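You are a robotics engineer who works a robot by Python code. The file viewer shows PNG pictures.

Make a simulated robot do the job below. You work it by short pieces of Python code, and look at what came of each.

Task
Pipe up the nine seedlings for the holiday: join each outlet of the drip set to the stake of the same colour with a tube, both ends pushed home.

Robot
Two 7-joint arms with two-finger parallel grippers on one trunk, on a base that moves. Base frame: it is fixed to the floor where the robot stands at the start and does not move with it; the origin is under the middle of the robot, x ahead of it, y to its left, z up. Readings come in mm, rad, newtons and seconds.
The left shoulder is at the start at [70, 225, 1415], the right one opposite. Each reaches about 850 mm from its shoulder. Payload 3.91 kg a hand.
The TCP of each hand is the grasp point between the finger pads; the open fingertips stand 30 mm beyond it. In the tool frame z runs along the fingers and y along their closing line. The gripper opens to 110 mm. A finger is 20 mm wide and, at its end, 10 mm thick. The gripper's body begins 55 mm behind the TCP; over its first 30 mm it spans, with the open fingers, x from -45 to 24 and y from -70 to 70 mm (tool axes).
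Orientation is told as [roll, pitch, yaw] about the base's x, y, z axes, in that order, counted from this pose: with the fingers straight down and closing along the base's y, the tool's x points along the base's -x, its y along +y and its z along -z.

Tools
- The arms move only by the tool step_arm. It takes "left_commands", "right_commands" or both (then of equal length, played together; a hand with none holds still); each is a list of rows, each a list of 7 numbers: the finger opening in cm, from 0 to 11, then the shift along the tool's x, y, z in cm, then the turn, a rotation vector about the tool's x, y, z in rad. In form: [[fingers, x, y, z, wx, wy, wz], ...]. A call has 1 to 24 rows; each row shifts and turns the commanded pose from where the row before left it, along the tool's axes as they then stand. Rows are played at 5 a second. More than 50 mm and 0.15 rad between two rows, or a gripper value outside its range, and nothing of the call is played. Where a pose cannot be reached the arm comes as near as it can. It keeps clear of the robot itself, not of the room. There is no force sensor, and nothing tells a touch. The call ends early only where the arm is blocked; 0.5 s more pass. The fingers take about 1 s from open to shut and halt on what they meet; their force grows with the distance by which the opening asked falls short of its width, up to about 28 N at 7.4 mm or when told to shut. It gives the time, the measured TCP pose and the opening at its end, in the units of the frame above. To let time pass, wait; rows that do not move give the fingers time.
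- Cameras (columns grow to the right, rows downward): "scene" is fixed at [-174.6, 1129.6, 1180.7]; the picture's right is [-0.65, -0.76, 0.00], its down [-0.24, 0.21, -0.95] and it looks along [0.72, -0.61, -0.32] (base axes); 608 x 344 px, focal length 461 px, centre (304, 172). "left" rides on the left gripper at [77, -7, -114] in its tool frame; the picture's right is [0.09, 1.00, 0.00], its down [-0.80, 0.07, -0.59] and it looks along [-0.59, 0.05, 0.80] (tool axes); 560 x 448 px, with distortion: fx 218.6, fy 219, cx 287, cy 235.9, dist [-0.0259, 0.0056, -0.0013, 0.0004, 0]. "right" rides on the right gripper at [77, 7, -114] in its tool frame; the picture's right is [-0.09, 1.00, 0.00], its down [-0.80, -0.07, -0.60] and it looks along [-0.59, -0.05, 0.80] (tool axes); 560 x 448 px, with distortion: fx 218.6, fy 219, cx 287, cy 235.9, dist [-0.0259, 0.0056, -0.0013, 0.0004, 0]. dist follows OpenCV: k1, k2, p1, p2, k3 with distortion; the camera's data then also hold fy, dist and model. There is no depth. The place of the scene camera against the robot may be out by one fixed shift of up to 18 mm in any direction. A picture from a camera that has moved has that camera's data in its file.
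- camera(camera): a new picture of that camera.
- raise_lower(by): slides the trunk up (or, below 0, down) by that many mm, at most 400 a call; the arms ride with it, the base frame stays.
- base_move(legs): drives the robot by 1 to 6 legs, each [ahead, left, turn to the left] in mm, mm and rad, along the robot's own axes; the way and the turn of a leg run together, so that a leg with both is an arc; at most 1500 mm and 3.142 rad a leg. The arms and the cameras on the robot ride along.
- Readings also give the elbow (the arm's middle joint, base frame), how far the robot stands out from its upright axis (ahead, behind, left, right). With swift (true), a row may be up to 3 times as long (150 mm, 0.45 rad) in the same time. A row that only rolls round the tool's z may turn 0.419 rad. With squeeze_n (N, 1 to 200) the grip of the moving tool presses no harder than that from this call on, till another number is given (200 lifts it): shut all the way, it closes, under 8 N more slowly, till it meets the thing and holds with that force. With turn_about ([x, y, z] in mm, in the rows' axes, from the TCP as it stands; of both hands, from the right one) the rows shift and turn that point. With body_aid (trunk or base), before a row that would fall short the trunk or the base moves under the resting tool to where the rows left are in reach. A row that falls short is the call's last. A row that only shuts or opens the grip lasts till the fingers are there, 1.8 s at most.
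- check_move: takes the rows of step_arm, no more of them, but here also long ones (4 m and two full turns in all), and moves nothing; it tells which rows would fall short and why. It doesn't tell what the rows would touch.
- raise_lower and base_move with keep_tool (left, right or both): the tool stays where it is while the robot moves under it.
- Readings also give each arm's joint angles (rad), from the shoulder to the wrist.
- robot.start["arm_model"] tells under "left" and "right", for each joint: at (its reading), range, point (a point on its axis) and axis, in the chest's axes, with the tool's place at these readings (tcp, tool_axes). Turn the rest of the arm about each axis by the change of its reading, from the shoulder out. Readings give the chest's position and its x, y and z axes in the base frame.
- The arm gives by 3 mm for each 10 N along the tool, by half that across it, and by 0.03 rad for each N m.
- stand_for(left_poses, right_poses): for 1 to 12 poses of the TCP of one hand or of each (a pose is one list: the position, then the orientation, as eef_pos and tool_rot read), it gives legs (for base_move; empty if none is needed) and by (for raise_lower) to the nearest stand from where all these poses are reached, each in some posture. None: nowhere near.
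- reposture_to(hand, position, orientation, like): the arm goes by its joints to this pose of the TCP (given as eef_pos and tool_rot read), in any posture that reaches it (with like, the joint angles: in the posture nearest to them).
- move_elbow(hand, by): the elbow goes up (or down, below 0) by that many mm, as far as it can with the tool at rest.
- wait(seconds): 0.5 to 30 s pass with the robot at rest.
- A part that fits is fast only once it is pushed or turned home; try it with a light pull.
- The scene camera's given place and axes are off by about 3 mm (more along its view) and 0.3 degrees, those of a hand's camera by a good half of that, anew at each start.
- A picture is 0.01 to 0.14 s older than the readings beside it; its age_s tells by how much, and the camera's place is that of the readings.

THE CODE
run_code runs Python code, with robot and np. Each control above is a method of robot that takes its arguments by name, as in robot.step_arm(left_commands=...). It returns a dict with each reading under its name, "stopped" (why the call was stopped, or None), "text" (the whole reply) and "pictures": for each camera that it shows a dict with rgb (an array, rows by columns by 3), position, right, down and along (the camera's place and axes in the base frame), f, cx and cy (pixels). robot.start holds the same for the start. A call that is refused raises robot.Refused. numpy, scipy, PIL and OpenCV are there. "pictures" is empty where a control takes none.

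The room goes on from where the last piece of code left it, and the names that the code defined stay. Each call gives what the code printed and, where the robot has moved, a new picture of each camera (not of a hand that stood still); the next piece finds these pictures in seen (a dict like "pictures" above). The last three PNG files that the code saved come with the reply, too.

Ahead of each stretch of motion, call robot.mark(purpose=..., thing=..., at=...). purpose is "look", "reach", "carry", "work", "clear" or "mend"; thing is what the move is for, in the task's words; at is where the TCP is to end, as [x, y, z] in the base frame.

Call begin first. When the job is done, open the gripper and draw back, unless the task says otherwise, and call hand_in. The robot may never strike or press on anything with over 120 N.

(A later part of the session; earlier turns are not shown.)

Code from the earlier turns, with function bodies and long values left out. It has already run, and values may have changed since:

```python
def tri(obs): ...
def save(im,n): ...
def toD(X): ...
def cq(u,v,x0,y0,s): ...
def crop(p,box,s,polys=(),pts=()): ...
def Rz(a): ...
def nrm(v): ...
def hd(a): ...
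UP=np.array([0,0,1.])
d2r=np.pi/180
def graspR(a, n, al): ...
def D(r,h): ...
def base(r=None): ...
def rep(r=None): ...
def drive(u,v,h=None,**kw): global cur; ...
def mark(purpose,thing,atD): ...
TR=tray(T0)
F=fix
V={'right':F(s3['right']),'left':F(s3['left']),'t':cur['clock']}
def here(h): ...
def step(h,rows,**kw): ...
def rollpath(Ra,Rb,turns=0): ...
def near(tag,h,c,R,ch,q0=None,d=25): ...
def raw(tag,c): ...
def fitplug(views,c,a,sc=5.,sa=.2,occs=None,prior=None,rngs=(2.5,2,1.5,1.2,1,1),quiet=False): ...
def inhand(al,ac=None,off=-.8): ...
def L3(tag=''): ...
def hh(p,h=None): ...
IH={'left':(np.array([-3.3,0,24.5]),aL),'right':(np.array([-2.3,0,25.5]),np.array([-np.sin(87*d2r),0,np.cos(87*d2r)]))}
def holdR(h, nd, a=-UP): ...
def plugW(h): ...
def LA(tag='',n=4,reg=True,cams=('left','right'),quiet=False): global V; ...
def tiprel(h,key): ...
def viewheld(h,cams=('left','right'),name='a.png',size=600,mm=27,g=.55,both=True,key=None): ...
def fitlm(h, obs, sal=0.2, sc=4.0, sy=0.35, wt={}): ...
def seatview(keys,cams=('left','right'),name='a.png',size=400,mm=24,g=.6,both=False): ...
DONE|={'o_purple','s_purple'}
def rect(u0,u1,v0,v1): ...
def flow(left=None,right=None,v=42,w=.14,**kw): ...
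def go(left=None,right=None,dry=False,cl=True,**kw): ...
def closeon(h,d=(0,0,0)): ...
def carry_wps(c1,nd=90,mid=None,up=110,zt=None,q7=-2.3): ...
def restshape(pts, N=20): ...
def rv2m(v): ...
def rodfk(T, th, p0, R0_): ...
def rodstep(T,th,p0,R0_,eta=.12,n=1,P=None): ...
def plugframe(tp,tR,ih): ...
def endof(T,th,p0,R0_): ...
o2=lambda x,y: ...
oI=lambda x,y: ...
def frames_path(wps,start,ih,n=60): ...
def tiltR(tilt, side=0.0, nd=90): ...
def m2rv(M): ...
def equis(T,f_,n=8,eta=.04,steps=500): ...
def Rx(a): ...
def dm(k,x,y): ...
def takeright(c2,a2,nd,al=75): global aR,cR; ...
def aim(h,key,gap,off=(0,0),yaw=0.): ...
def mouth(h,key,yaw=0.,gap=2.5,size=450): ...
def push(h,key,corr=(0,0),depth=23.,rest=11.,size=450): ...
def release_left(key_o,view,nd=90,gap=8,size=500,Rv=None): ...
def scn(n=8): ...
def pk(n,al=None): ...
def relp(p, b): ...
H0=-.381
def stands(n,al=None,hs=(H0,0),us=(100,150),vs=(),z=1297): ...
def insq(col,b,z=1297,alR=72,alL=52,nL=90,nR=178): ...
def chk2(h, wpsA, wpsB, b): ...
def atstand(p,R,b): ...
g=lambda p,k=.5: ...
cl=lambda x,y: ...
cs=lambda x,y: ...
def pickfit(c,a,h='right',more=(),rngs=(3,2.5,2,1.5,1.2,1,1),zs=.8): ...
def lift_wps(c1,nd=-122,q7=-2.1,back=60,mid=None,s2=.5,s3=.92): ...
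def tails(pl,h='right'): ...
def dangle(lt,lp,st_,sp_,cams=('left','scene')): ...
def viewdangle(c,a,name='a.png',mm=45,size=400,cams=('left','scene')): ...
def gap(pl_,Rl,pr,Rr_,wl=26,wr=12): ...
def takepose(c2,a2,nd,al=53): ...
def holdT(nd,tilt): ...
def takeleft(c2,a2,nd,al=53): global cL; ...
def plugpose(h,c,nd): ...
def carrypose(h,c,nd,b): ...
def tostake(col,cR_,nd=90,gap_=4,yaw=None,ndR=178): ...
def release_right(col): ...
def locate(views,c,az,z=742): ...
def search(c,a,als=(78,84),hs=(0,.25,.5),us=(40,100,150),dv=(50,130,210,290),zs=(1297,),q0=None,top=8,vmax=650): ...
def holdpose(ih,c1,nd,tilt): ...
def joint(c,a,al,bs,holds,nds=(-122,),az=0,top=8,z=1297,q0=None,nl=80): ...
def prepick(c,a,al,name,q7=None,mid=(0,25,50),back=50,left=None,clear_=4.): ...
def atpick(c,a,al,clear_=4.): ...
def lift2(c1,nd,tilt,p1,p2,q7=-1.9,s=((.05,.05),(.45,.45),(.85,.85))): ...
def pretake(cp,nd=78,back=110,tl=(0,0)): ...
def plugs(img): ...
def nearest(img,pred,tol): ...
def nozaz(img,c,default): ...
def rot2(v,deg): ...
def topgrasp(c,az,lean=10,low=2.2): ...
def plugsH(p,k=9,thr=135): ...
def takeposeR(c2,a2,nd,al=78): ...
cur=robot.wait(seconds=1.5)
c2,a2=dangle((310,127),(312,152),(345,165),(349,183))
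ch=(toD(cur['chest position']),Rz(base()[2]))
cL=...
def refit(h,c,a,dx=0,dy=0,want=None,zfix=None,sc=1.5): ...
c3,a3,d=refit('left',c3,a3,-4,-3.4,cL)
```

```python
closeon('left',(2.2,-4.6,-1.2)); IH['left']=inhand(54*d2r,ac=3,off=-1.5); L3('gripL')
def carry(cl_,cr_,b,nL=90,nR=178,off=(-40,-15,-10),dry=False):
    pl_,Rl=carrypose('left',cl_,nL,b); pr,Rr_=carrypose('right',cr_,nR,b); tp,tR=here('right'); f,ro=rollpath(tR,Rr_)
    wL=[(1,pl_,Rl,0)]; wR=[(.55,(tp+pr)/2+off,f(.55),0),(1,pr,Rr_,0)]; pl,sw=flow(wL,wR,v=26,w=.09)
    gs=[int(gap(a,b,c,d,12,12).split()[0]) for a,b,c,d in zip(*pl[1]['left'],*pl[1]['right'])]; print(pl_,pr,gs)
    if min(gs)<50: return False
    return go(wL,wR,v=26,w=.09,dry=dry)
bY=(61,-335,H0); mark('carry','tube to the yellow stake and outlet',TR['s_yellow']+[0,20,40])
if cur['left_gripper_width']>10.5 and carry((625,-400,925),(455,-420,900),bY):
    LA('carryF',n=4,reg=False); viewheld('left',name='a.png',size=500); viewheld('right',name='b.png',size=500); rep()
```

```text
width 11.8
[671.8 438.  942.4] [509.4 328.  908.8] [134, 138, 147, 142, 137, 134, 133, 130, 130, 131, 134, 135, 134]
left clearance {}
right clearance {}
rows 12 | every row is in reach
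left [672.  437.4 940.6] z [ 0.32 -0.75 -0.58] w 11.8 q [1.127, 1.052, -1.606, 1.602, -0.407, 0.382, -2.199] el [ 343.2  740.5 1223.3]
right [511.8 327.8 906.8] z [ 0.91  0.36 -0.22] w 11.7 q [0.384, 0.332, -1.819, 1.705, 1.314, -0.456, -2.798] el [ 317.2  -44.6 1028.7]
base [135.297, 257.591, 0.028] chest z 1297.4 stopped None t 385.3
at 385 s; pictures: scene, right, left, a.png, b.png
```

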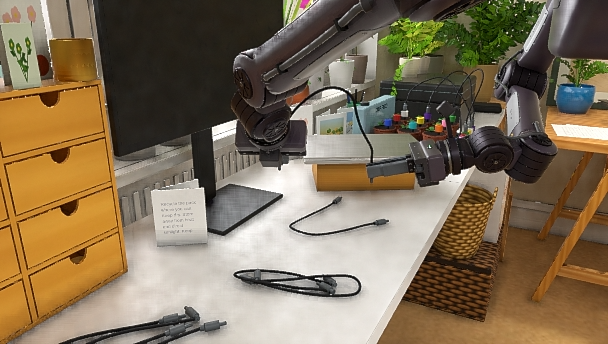

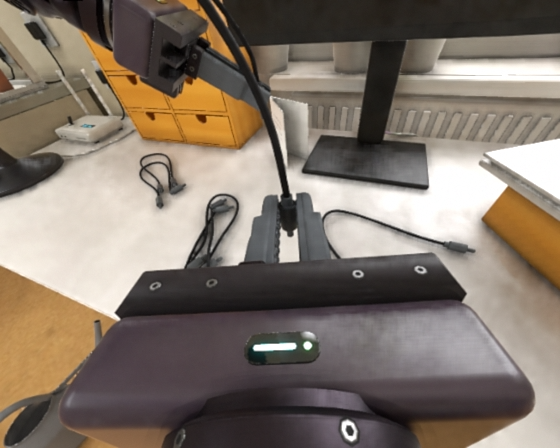

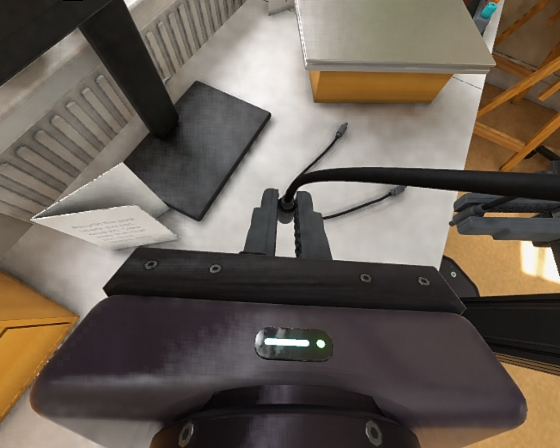

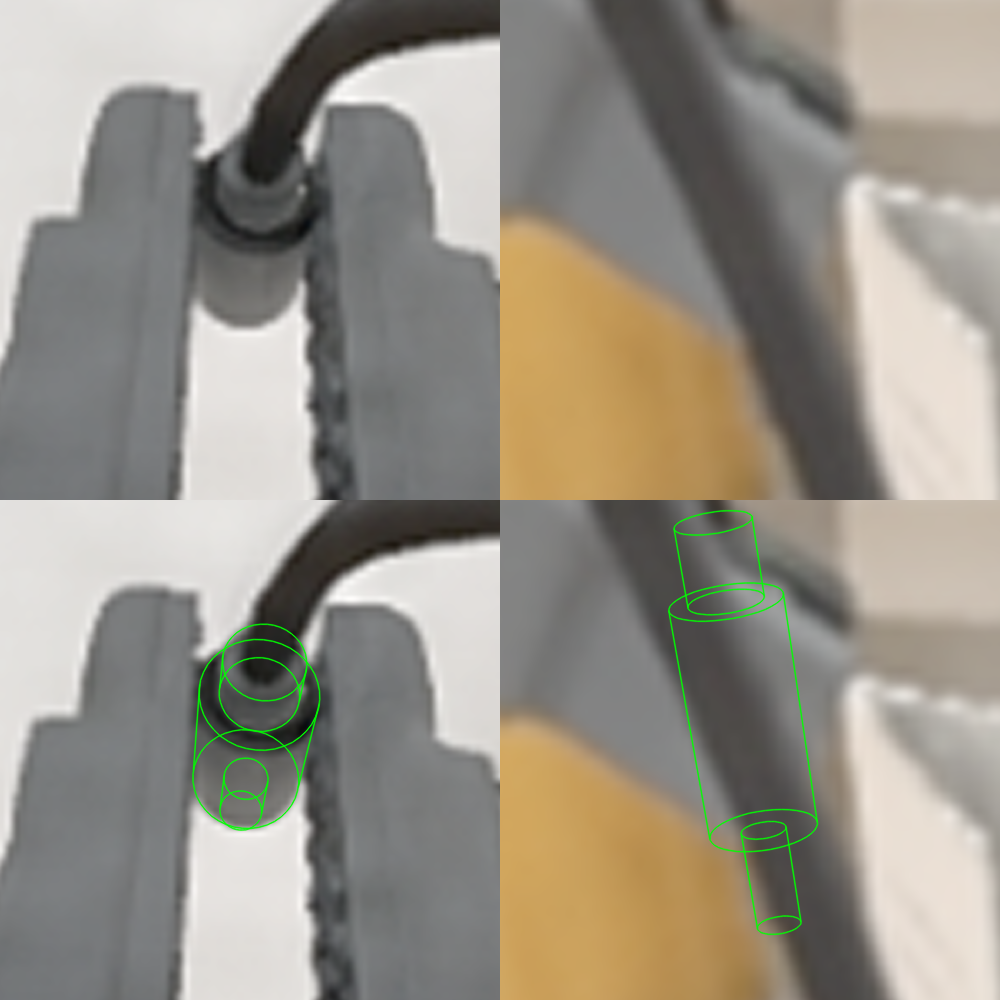

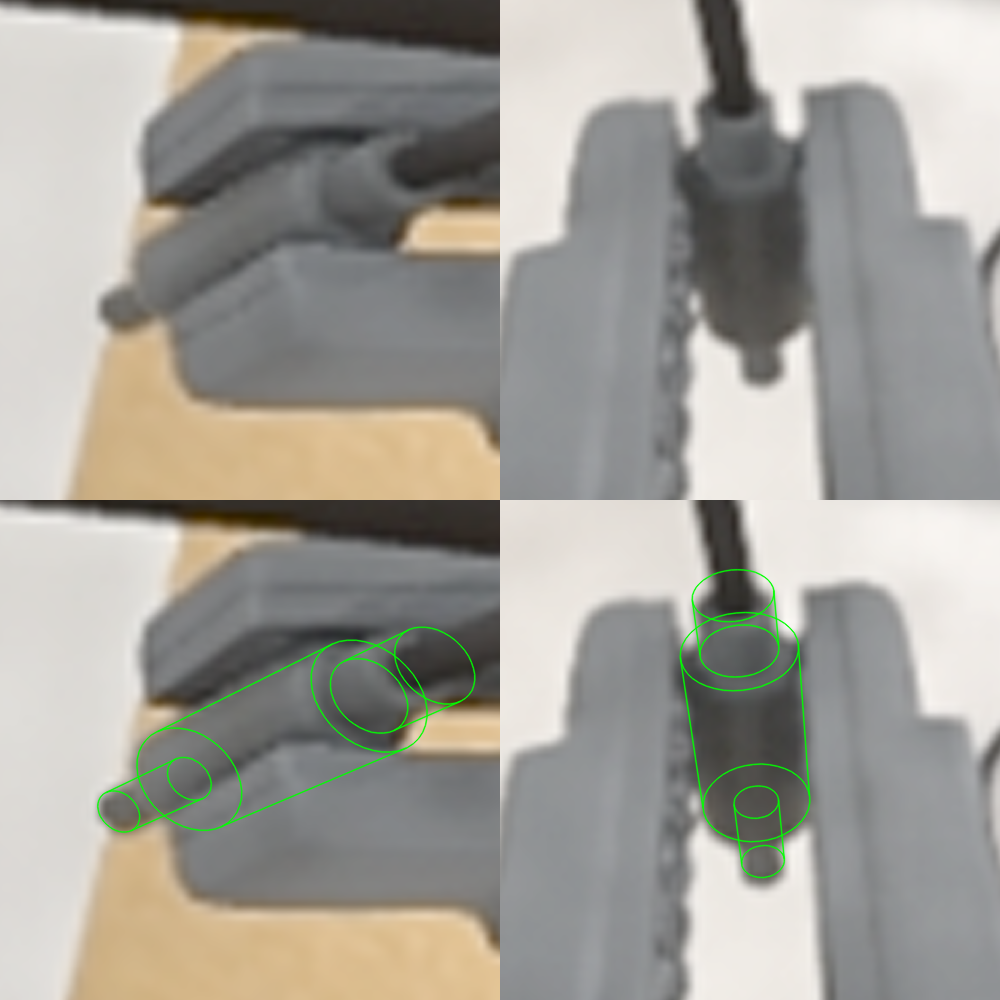

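```python
drive(*bY); rep(); LA('trayY',n=4); viewheld('left',name='a.png',size=500); viewheld('right',name='b.png',size=500)
```

```text
left [ 632.6 -369.6  940.3] z [ 0.01 -0.81 -0.58] w 11.8 q [1.126, 1.052, -1.606, 1.604, -0.407, 0.38, -2.199] el [ 439.4   33.1 1223.5]
right [ 444.9 -411.9  907.3] z [ 0.98 -0.01 -0.22] w 11.7 q [0.384, 0.333, -1.819, 1.707, 1.314, -0.456, -2.8] el [ 124.6 -681.1 1025.3]
base [67.243, -335.796, -0.361] chest z 1297.0 stopped None t 389.4
left reg [0.9, 0.2, 0.43, 2.14, 2.45, -0.11, -0.11] inliers 455 / 481 rms 0.31 14
right reg [-1.73, -0.16, -1.02, -0.27, 0.22, -2.42, -0.14] inliers 394 / 437 rms 0.30 10
at 390 s; pictures: scene, right, left, a.png, b.png
```

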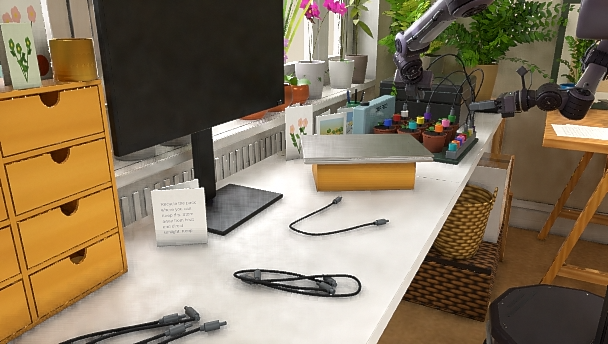

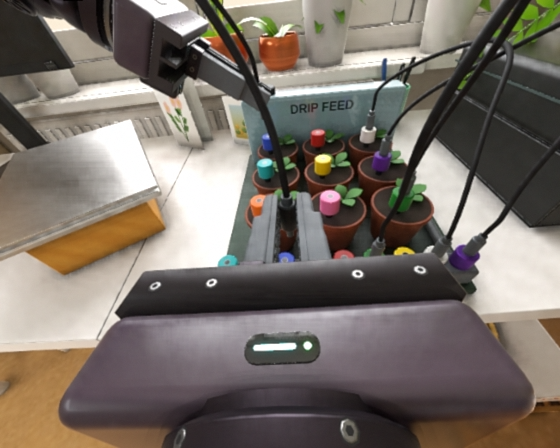

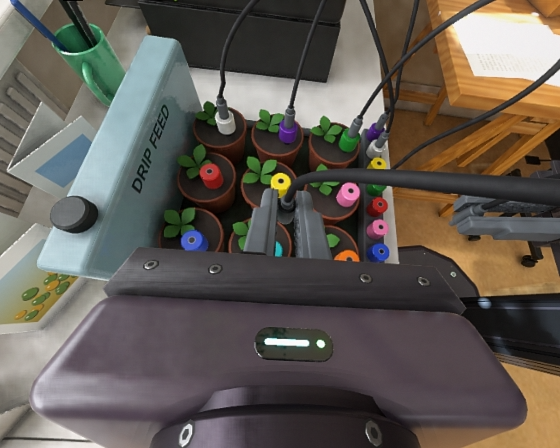

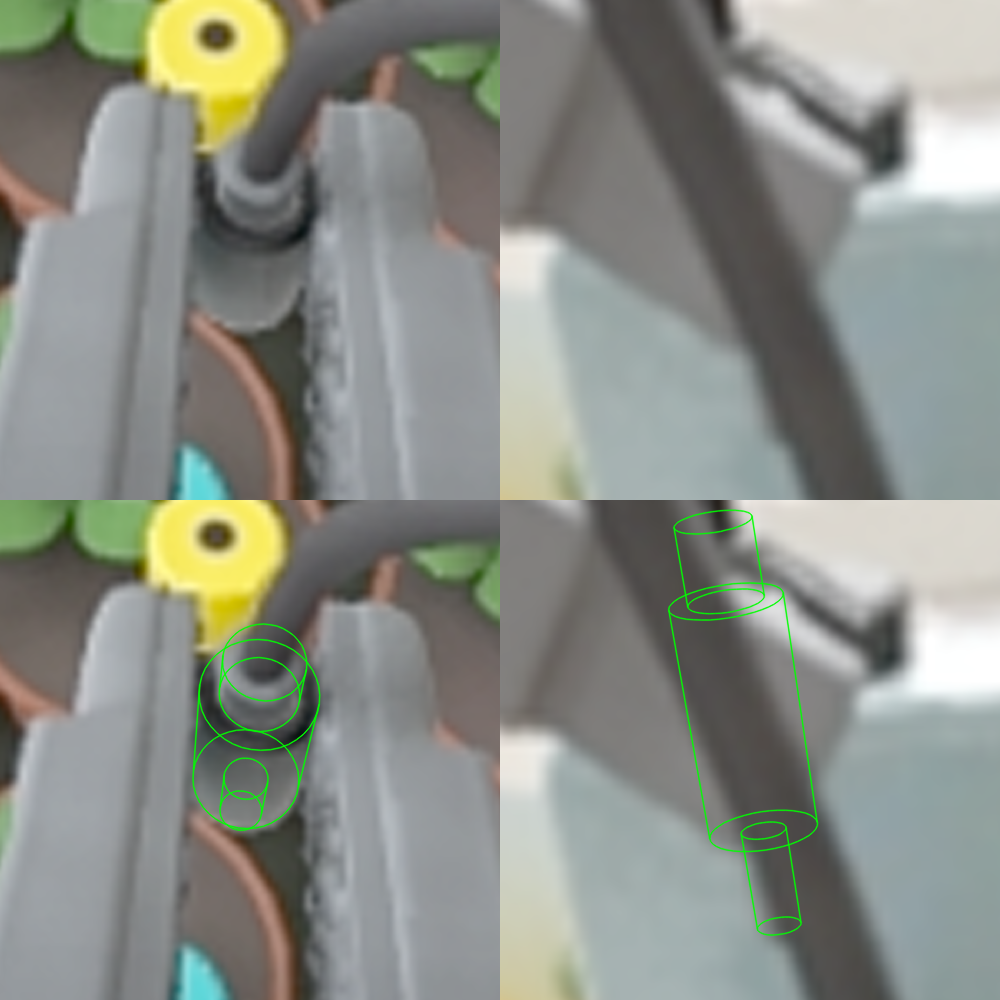

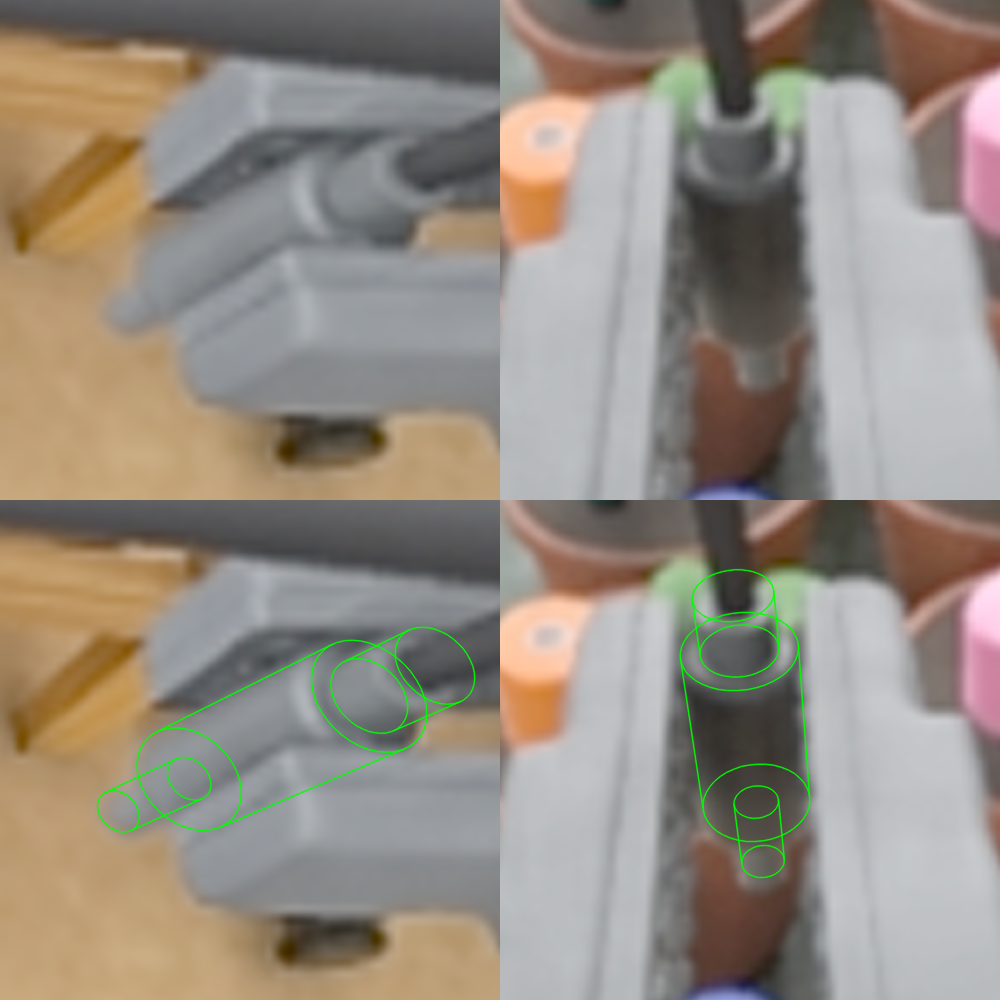

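```python
fitlm('left',{'left':{'tube':(260,184),'ring':(257,246),'bot':(243,330)},'right':{'tip':(291,446)}},sal=.06)
fitlm('right',{'left':{'tube':(394,172),'ring':(305,208),'tip':(107,316)},'right':{'tube':(234,115),'ring':(236,191),'bot':(257,347),'tip':(262,387)}})
t=tostake('yellow',(440,-478,845),gap_=5)
```

```text
left in hand [-4.9  0.3 25.4] alpha 54.5 ay 0.010 shoulder beyond pad 4.5 res [0.2, 0.3, -0.5, -0.2, -0.1, -0.4, -0.6, 0.1]
right in hand [-4.8 -0.1 24.4] alpha 80.5 ay -0.005 shoulder beyond pad 5.4 res [0.0, 0.8, 0.6, 1.5, -0.3, 0.9, 0.1, -0.2, 1.0, -0.3, 0.3, 0.2, 0.2, -0.0]
left clearance {'pots': '9@8'}
right clearance {}
rows 8 | every row is in reach
left reg [0.58, 0.76, 0.38, 1.15, 4.3, -0.3, -0.12] inliers 310 / 342 rms 0.32 9
right reg [-1.5, -0.95, -0.46, 1.96, -0.1, 0.56, -0.39] inliers 474 / 523 rms 0.32 16
left tip - s_yellow [-0.01, -0.72, 4.55] tilt [0.001, -0.001]
at 392 s; pictures: scene, right, left, a.png
```

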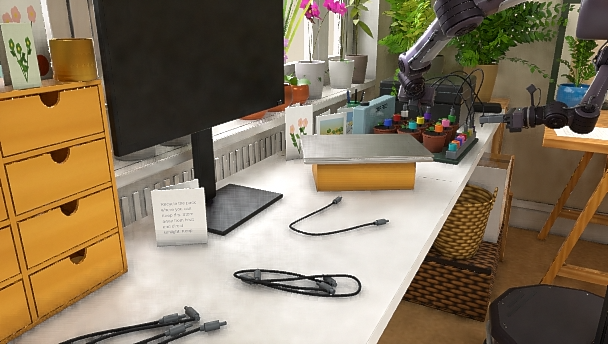

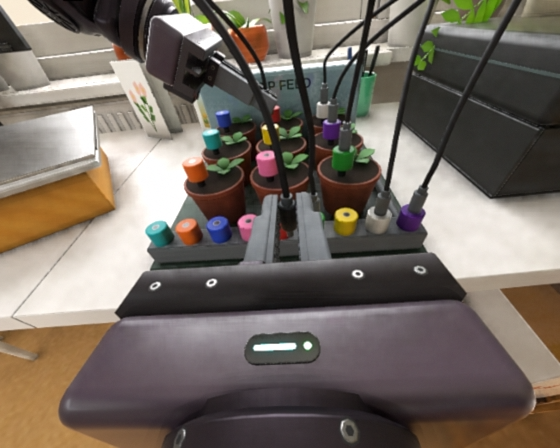

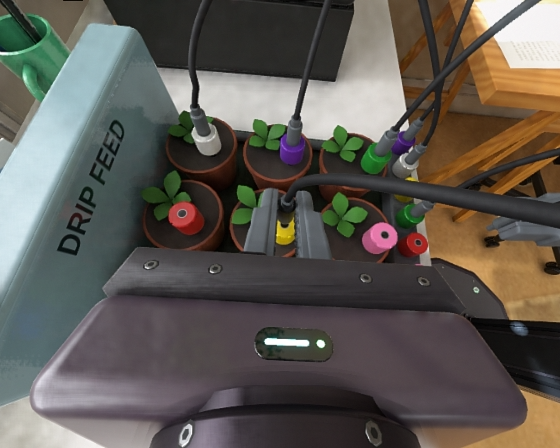

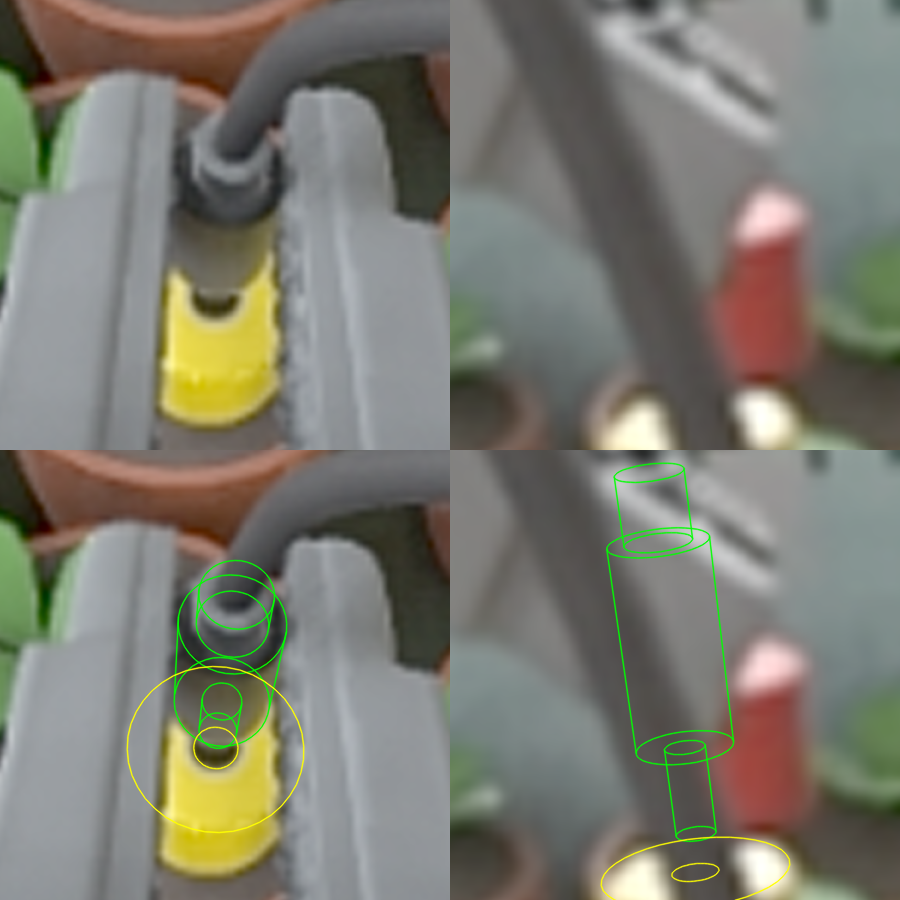

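```python
def push2(h,key,corr=(0,0),depth=23.,rest=11.,size=450):
    mark('work','plug into the %s %s'%(key[2:],'stake' if key[0]=='s' else 'outlet'),aim(h,key,-10)[0])
    tp,tR=here(h); c,a=plugW(h); t=c+a*21-TR[key]; z0=D(cur,h)[0][2]
    ds=[np.array([-t[0]+corr[0],-t[1]+corr[1],-max(t[2]-1.5,0)])]; z=t[2]+ds[0][2]; ds+=[np.array([0,0,(-5-z)/2])]*2
    step(h,[[0,*(tR.T@d/10),0,0,0] for d in ds]); got=t[2]+D(cur,h)[0][2]-z0; print('first depth %.1f'%got)
    if got<-2.6:
        ds=[np.array([0,0,(-depth+5)/4])]*4+[np.zeros(3)]*2+[np.array([0,0,(depth-rest)/2])]*2
        step(h,[[0,*(tR.T@d/10),0,0,0] for d in ds])
    LA('pushed',n=3,quiet=True); t=tiprel(h,key); print('width',cur[h+'_gripper_width']); viewheld(h,size=size,key=key); return t
IH['left']=(IH['left'][0]*[1,.5,1],nrm(IH['left'][1]*[1,0,1])); t=push2('left','s_yellow')
```

```text
first depth -3.8
left tip - s_yellow [-0.11, -0.3, -12.15] tilt [0.006, 0.004]
width 11.8
at 395 s; pictures: scene, left, a.png
```

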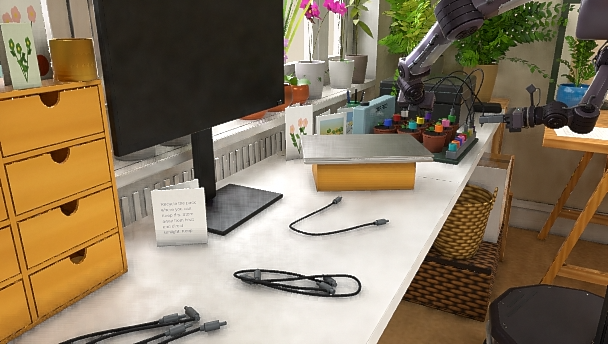

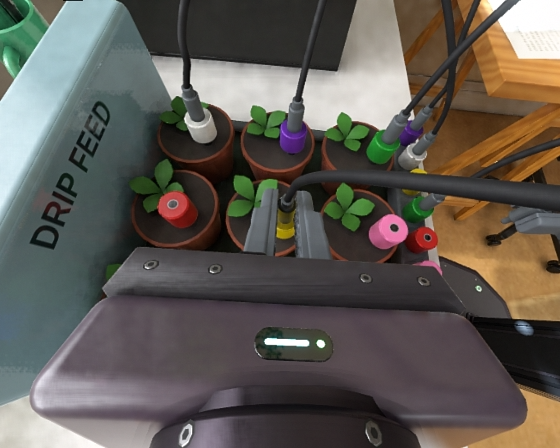

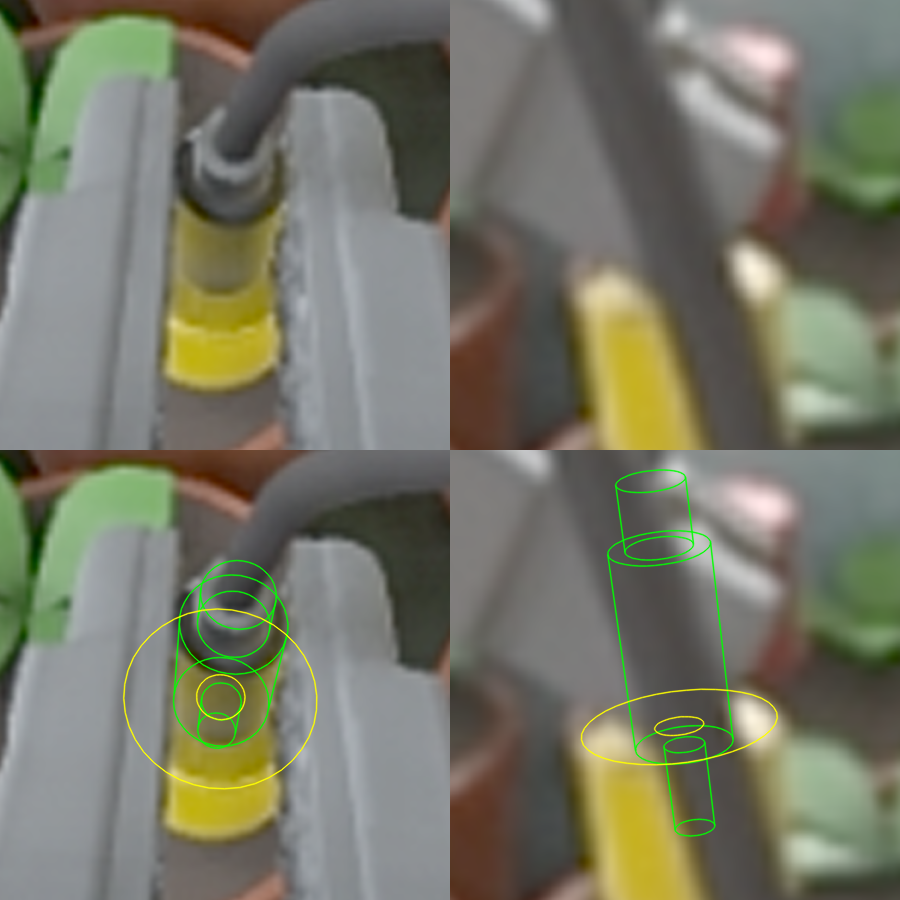

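```python
def release_left(key_o,view,nd=90,gap=5,size=450,Rv=None,via=35):
    tp,tR=here('left'); mark('clear','plug in the %s stake'%key_o[2:],view); step('left',[[2.6,0,0,0,0,0,0]])
    p_,R=aim('right',key_o,gap); mark('carry','tube to the %s outlet'%key_o[2:],p_); pr=here('right')[0]
    v1=np.array([min(p_[0]-via,pr[0]+8),p_[1]-.6,p_[2]+4])
    ok=go([(.45,tp-tR[:,2]*48+[0,0,10],tR,2.8),(1,view,holdR('left',nd) if Rv is None else Rv,3)],[(.1,None,None,0),(.62,v1,R,0),(1,p_,R,0)],v=22,w=.08,cl=False)
    LA('over_o',n=3,quiet=True); tiprel('right',key_o); viewheld('right',size=size,key=key_o); seatview(['s_'+key_o[2:]],name='b.png',both=True)
release_left('o_yellow',np.array([605,-360,915.]))
```

```text
rows 9 | every row is in reach
off right [3.6 0.1 0.8] 0.003
right tip - o_yellow [0.45, -0.11, 5.29] tilt [0.004, 0.003]
at 398 s; pictures: scene, right, left, a.png, b.png
```

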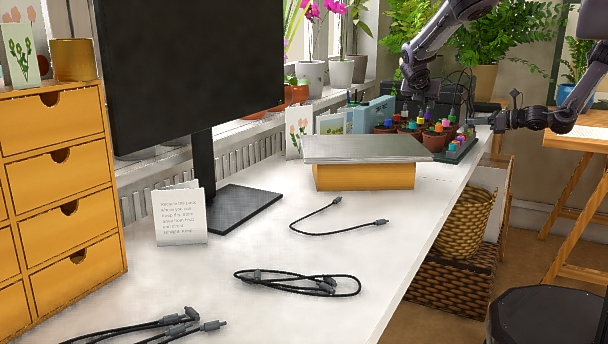

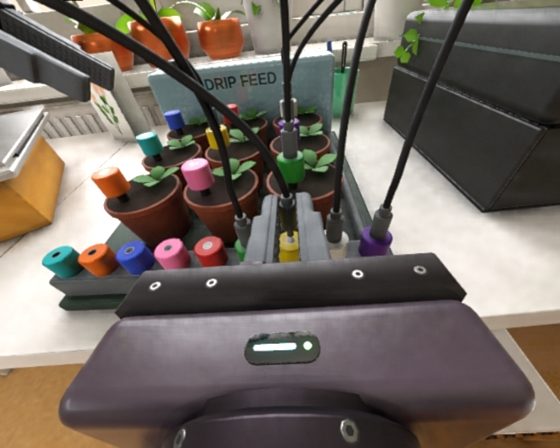

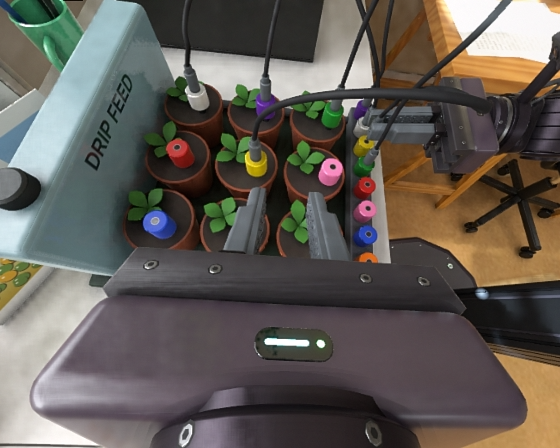

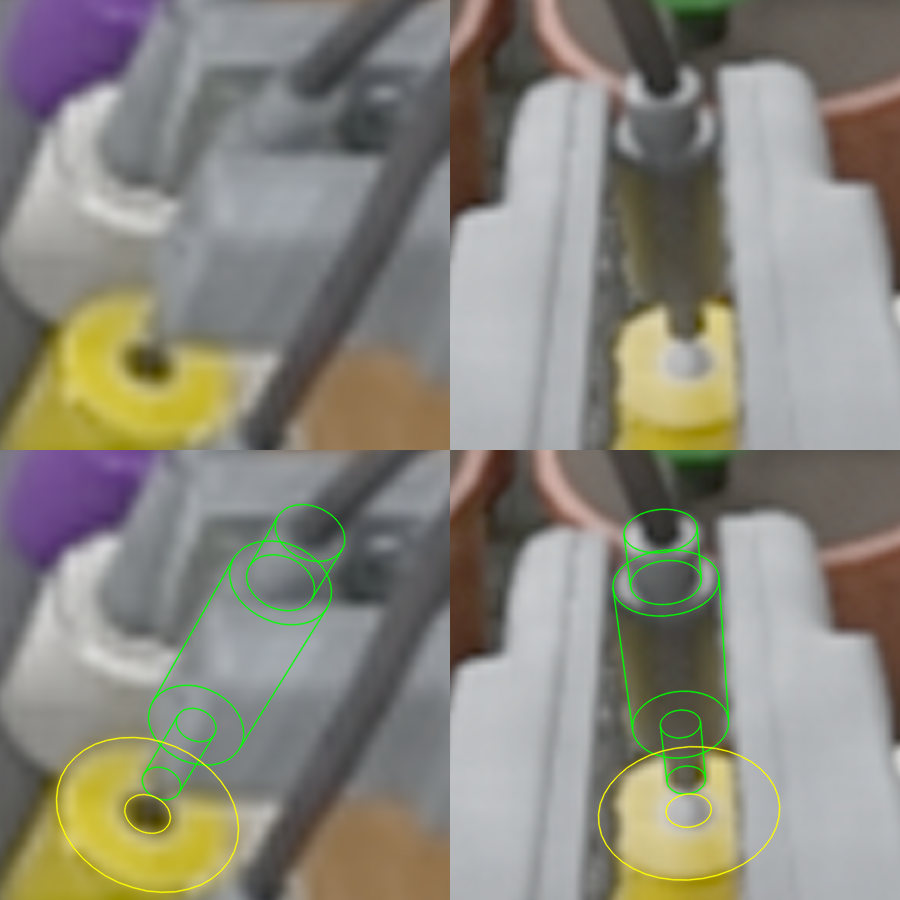

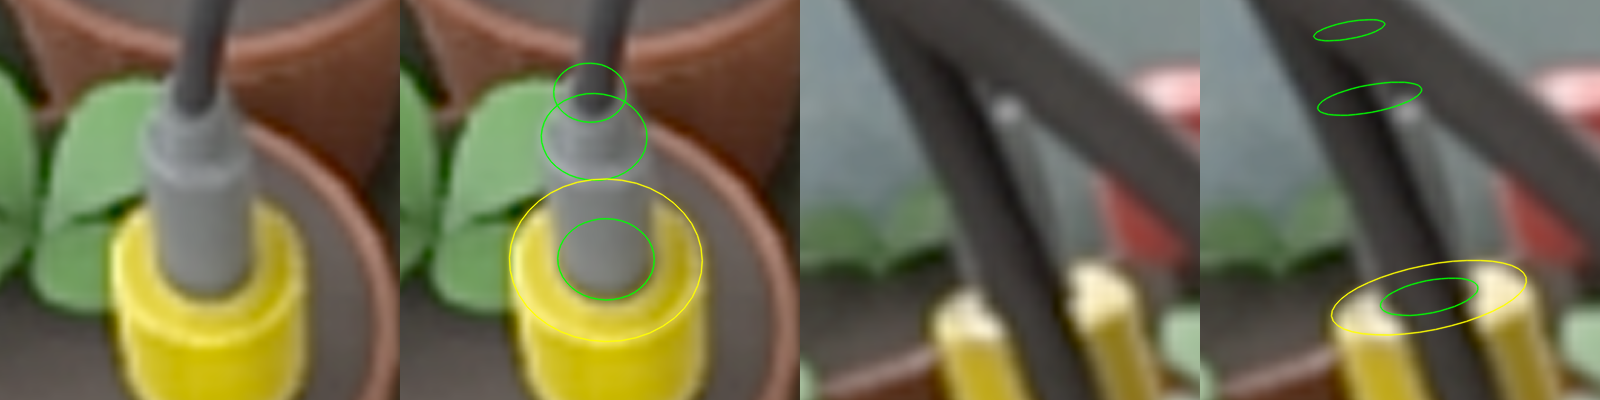

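```python
DONE.add('s_yellow'); mark('work','plug into the yellow outlet',aim('right','o_yellow',-10)[0]); t=push('right','o_yellow')
```

```text
right tip - o_yellow [1.01, 0.17, -11.42] tilt [0.01, 0.003]
width 11.7
at 401 s; pictures: scene, right, a.png
```

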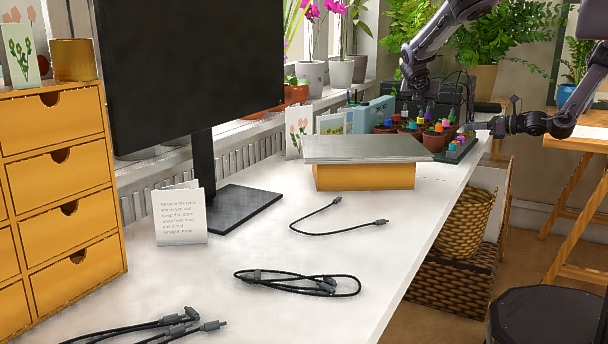

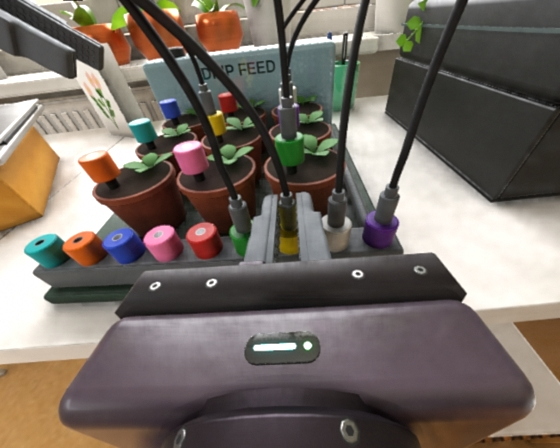

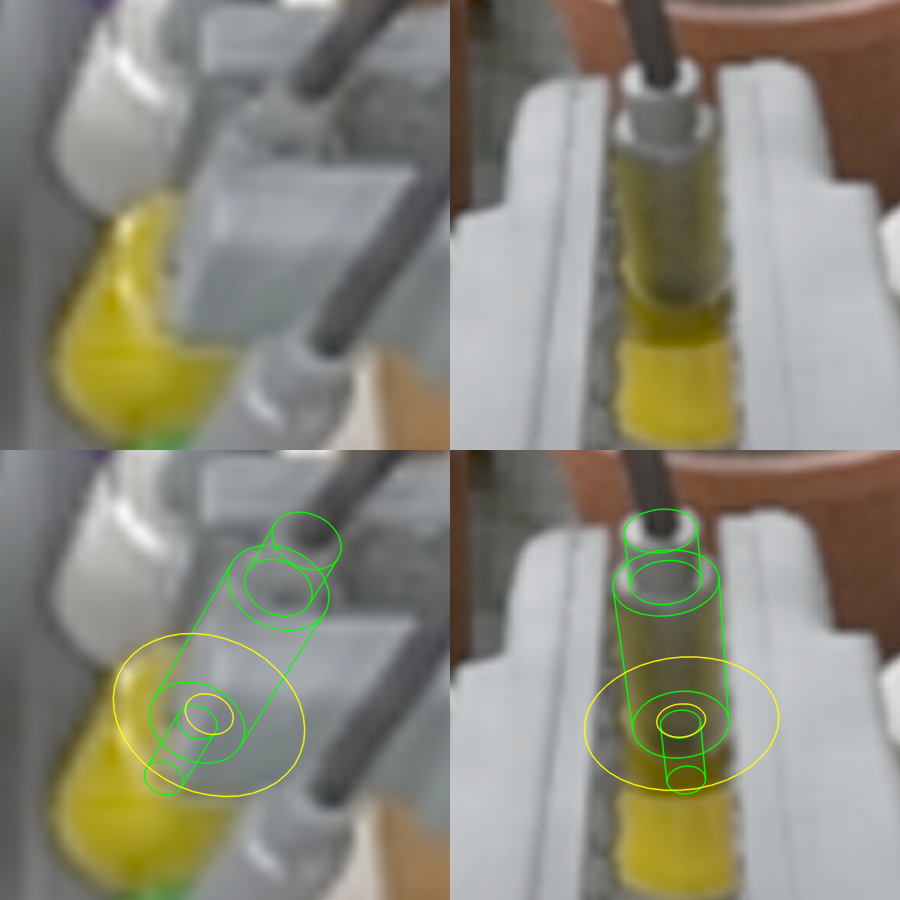

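```python
tp,tR=here('right'); mark('clear','plug in the yellow outlet',tp-tR[:,2]*70); step('right',[[2.0,0,0,0,0,0,0]])
LA('relY',n=4,quiet=True); V['scene']=scn(4); seatview(['o_yellow'],both=True)
save(crop(g(V['scene'],.6),(390,40,530,170),9),'b.png')
```

```text
at 401 s; pictures: scene, right, a.png, b.png
```

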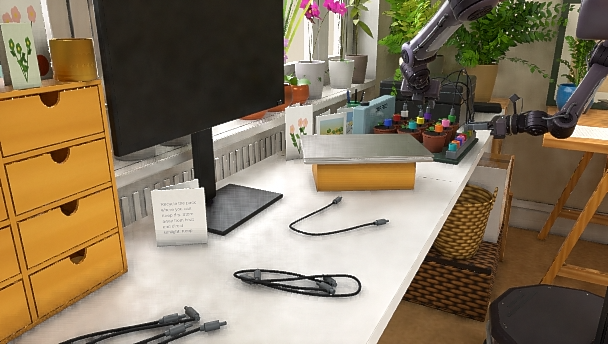

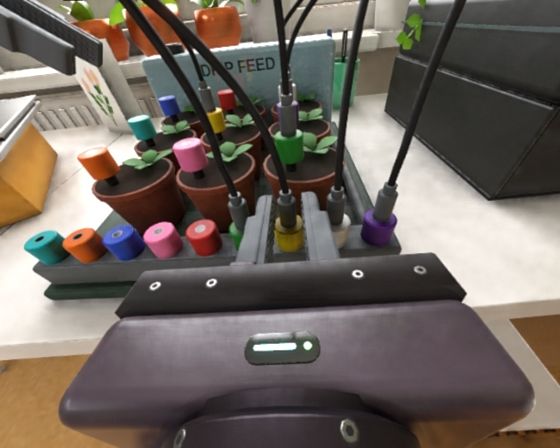

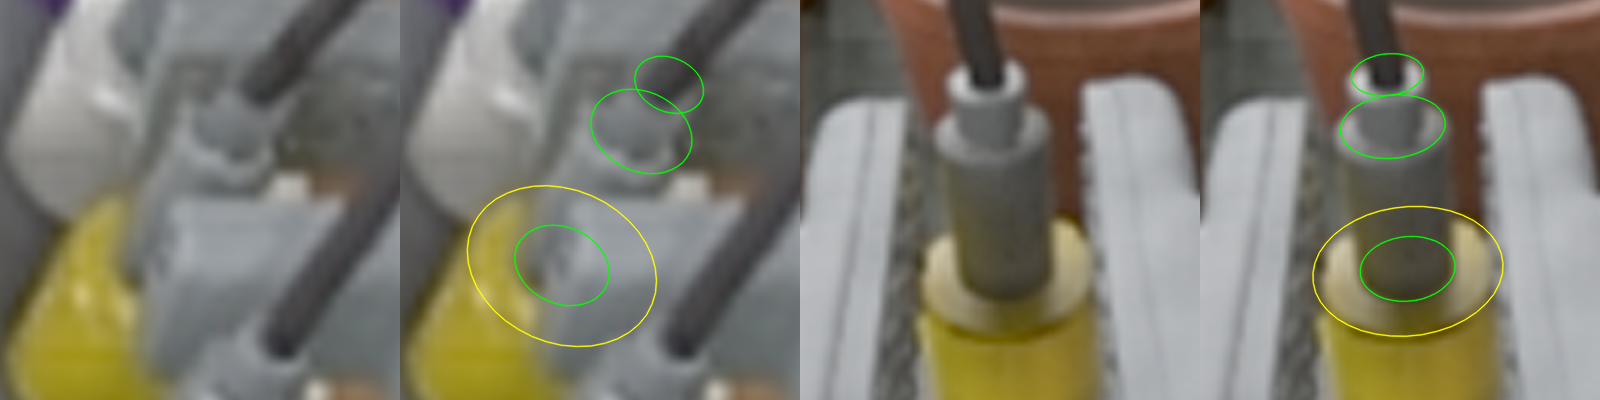

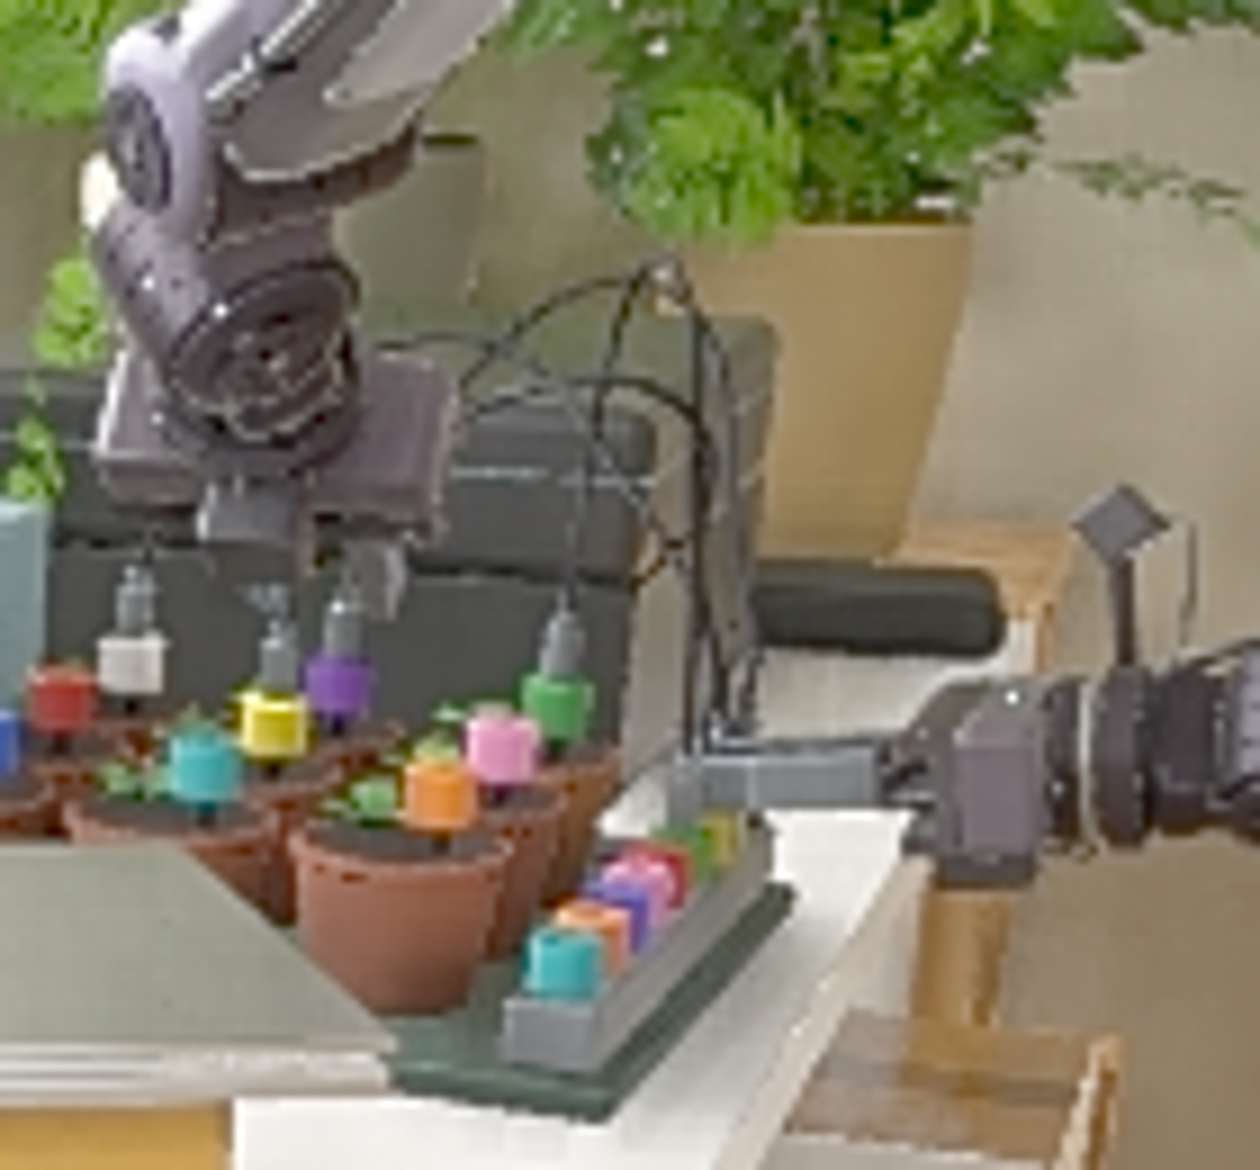

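```python
DONE.add('o_yellow')
print('yellow arch',[tri([(V['left'],*a),(V['scene'],*cq(*b,390,40,9))]) for a,b in(((425,93),(560,380)),((460,97),(620,378)))])
cC,aC=locate([V['scene'],F(raw('carryF','left'))],(545,215),-122)
def leave(b,pT=(400,-420,925),pL=(600,-345,1000),nL=66,RT=None,back=62):
    tp,tR=here('right'); pT=np.array(pT,float); RT=graspR(-UP,hd(-150*d2r),35*d2r) if RT is None else RT
    wR=[(.33,tp-tR[:,2]*back+[-5,0,0],tR,2.0),(1,pT,RT,2.6)]; wL=[(.7,np.array(pL,float),graspR(-UP,hd(nL*d2r),52*d2r),3.2),(1,None,None,3.2)]
    mark('clear','plug in the outlet',pT); return go(wL,wR,v=30,w=.11)
bC=(140,365,.03)
if leave(bC):
    L3('afterY'); mark('reach','tube laid aside',cC); drive(*bC); rep(); LA('standC2',n=3,reg=False)
```

```text
yellow arch [(array([ 539.3, -417.5,  967.4]), [3.1, 3.1]), (array([ 519.5, -418.4,  968.2]), [4.2, 4.2])]
plug [546.9 213.1 740. ] [-0.562 -0.826 -0.051] sd [0.23, 0.42, 0.3] [0.017, 0.014] bias [0.01, -0.0] n [95, 86] rms 0.57
az -124.2
left clearance {'pots': '41@0'}
right clearance {'pots': '32@0'}
rows 14 | every row is in reach
left [626.8 575.8 998.2] z [-0.   -0.79 -0.61] w 31.7 q [1.375, 1.051, -1.674, 1.58, -0.812, 0.693, -2.522] el [ 344.   859.2 1262.3]
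right [476.6 429.9 924.6] z [ 0.34  0.46 -0.82] w 25.7 q [0.665, 0.63, -1.323, 2.152, -0.789, -0.932, -1.688] el [ 383.3   -0.5 1102.6]
base [133.031, 369.193, 0.047] chest z 1297.2 stopped None t 409.7
at 410 s; pictures: scene, right, left
```

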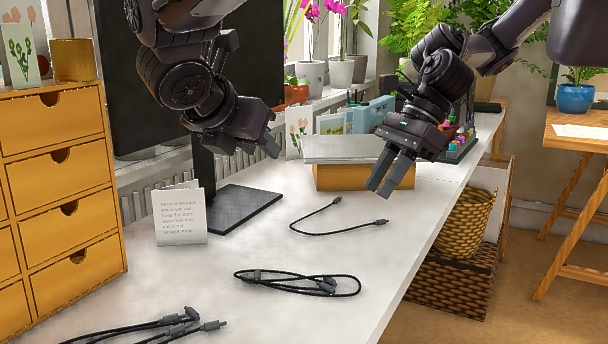

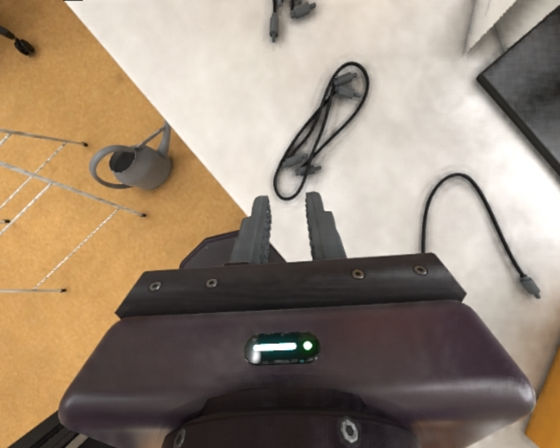

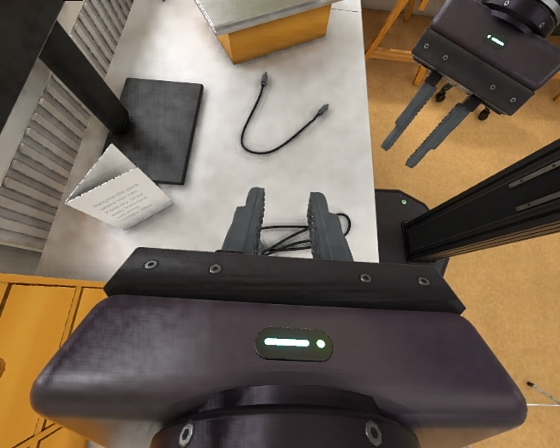

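```python
Rb=V['right']; Lb=V['left']
cC,aC=prepick(cC,aC,85,'plug of the tube laid aside'); cC,aC,d=atpick(cC,aC,85)
```

```text
rows 10 | every row is in reach
right clearance {}
rows 10 | every row is in reach
plug [546.  214.3 742.8] [-0.559 -0.82  -0.124] sd [0.2, 0.26, 0.54] [0.011, 0.005] bias [-0.09, -0.03] n [89, 67] rms 0.57
tcp [553.1 219.2 815.9] lowest corner 50.2 in tool [-1.7 -3.1 73.5] az -124.3
plug [545.  213.1 739.6] [-0.563 -0.822 -0.085] sd [0.35, 0.43, 0.88] [0.01, 0.003] bias [-0.13, -0.03] n [82, 96] rms 0.63
tcp [549.3 220.9 768.9] lowest corner 3.2 in tool [-6.3  0.8 29.9] az -124.4
to go [-1.3 -3.4 -2.4] (array([-3. ,  0. , 27.2]), array([-1. , -0. ,  0.2]))
left [626.2 575.1 998.8] z [-0.   -0.79 -0.61] w 31.7 q [1.375, 1.054, -1.672, 1.583, -0.812, 0.691, -2.522] el [ 343.4  861.9 1265.6]
right [549.5 220.4 768.9] z [-0.05 -0.07 -1.  ] w 25.7 q [1.054, 0.604, -1.74, 1.489, -1.15, -0.391, -1.639] el [ 446.2    8.3 1167.2]
base [132.938, 369.23, 0.047] chest z 1295.2 stopped None t 413.6
at 414 s; pictures: scene, right, a.png
```

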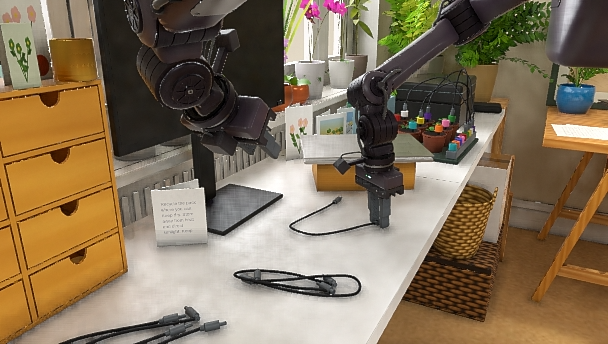

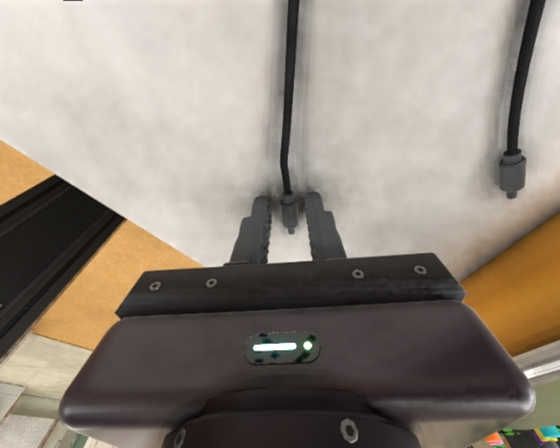

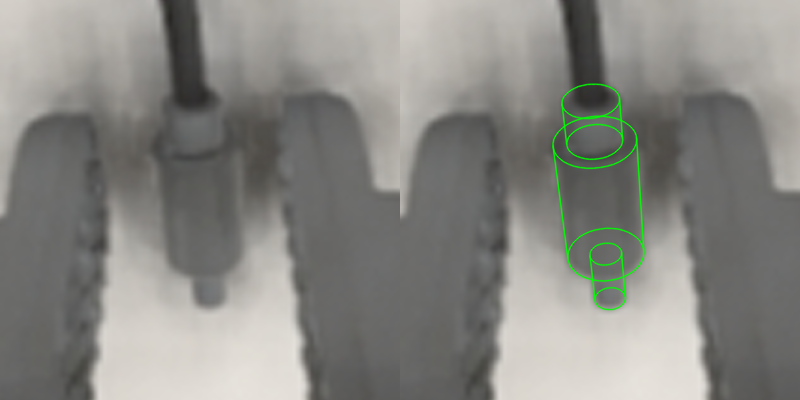

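```python
closeon('right',(-.7,-2.5,-2.2))
wR=lift2((565,305,1075),-115,15,(545,222,910),(540,240,1045)); pL,RL=pretake((640,292,866),nd=82,tl=(-.24,-.05),back=95); print(pL)
wL=[(.4,None,None,3.2),(1,pL,RL,3.2)]; mark('carry','tube for the red seedling',wR[-1][1])
if cur['right_gripper_width']>10.5 and go(wL,wR,v=34,w=.11):
    cur=robot.wait(seconds=1.5); L3('holdC2')
```

```text
width 11.5
roll 0.04
[672.1 412.  916.5]
left clearance {}
right clearance {}
rows 20 | every row is in reach
at 422 s; pictures: scene, right, left
```

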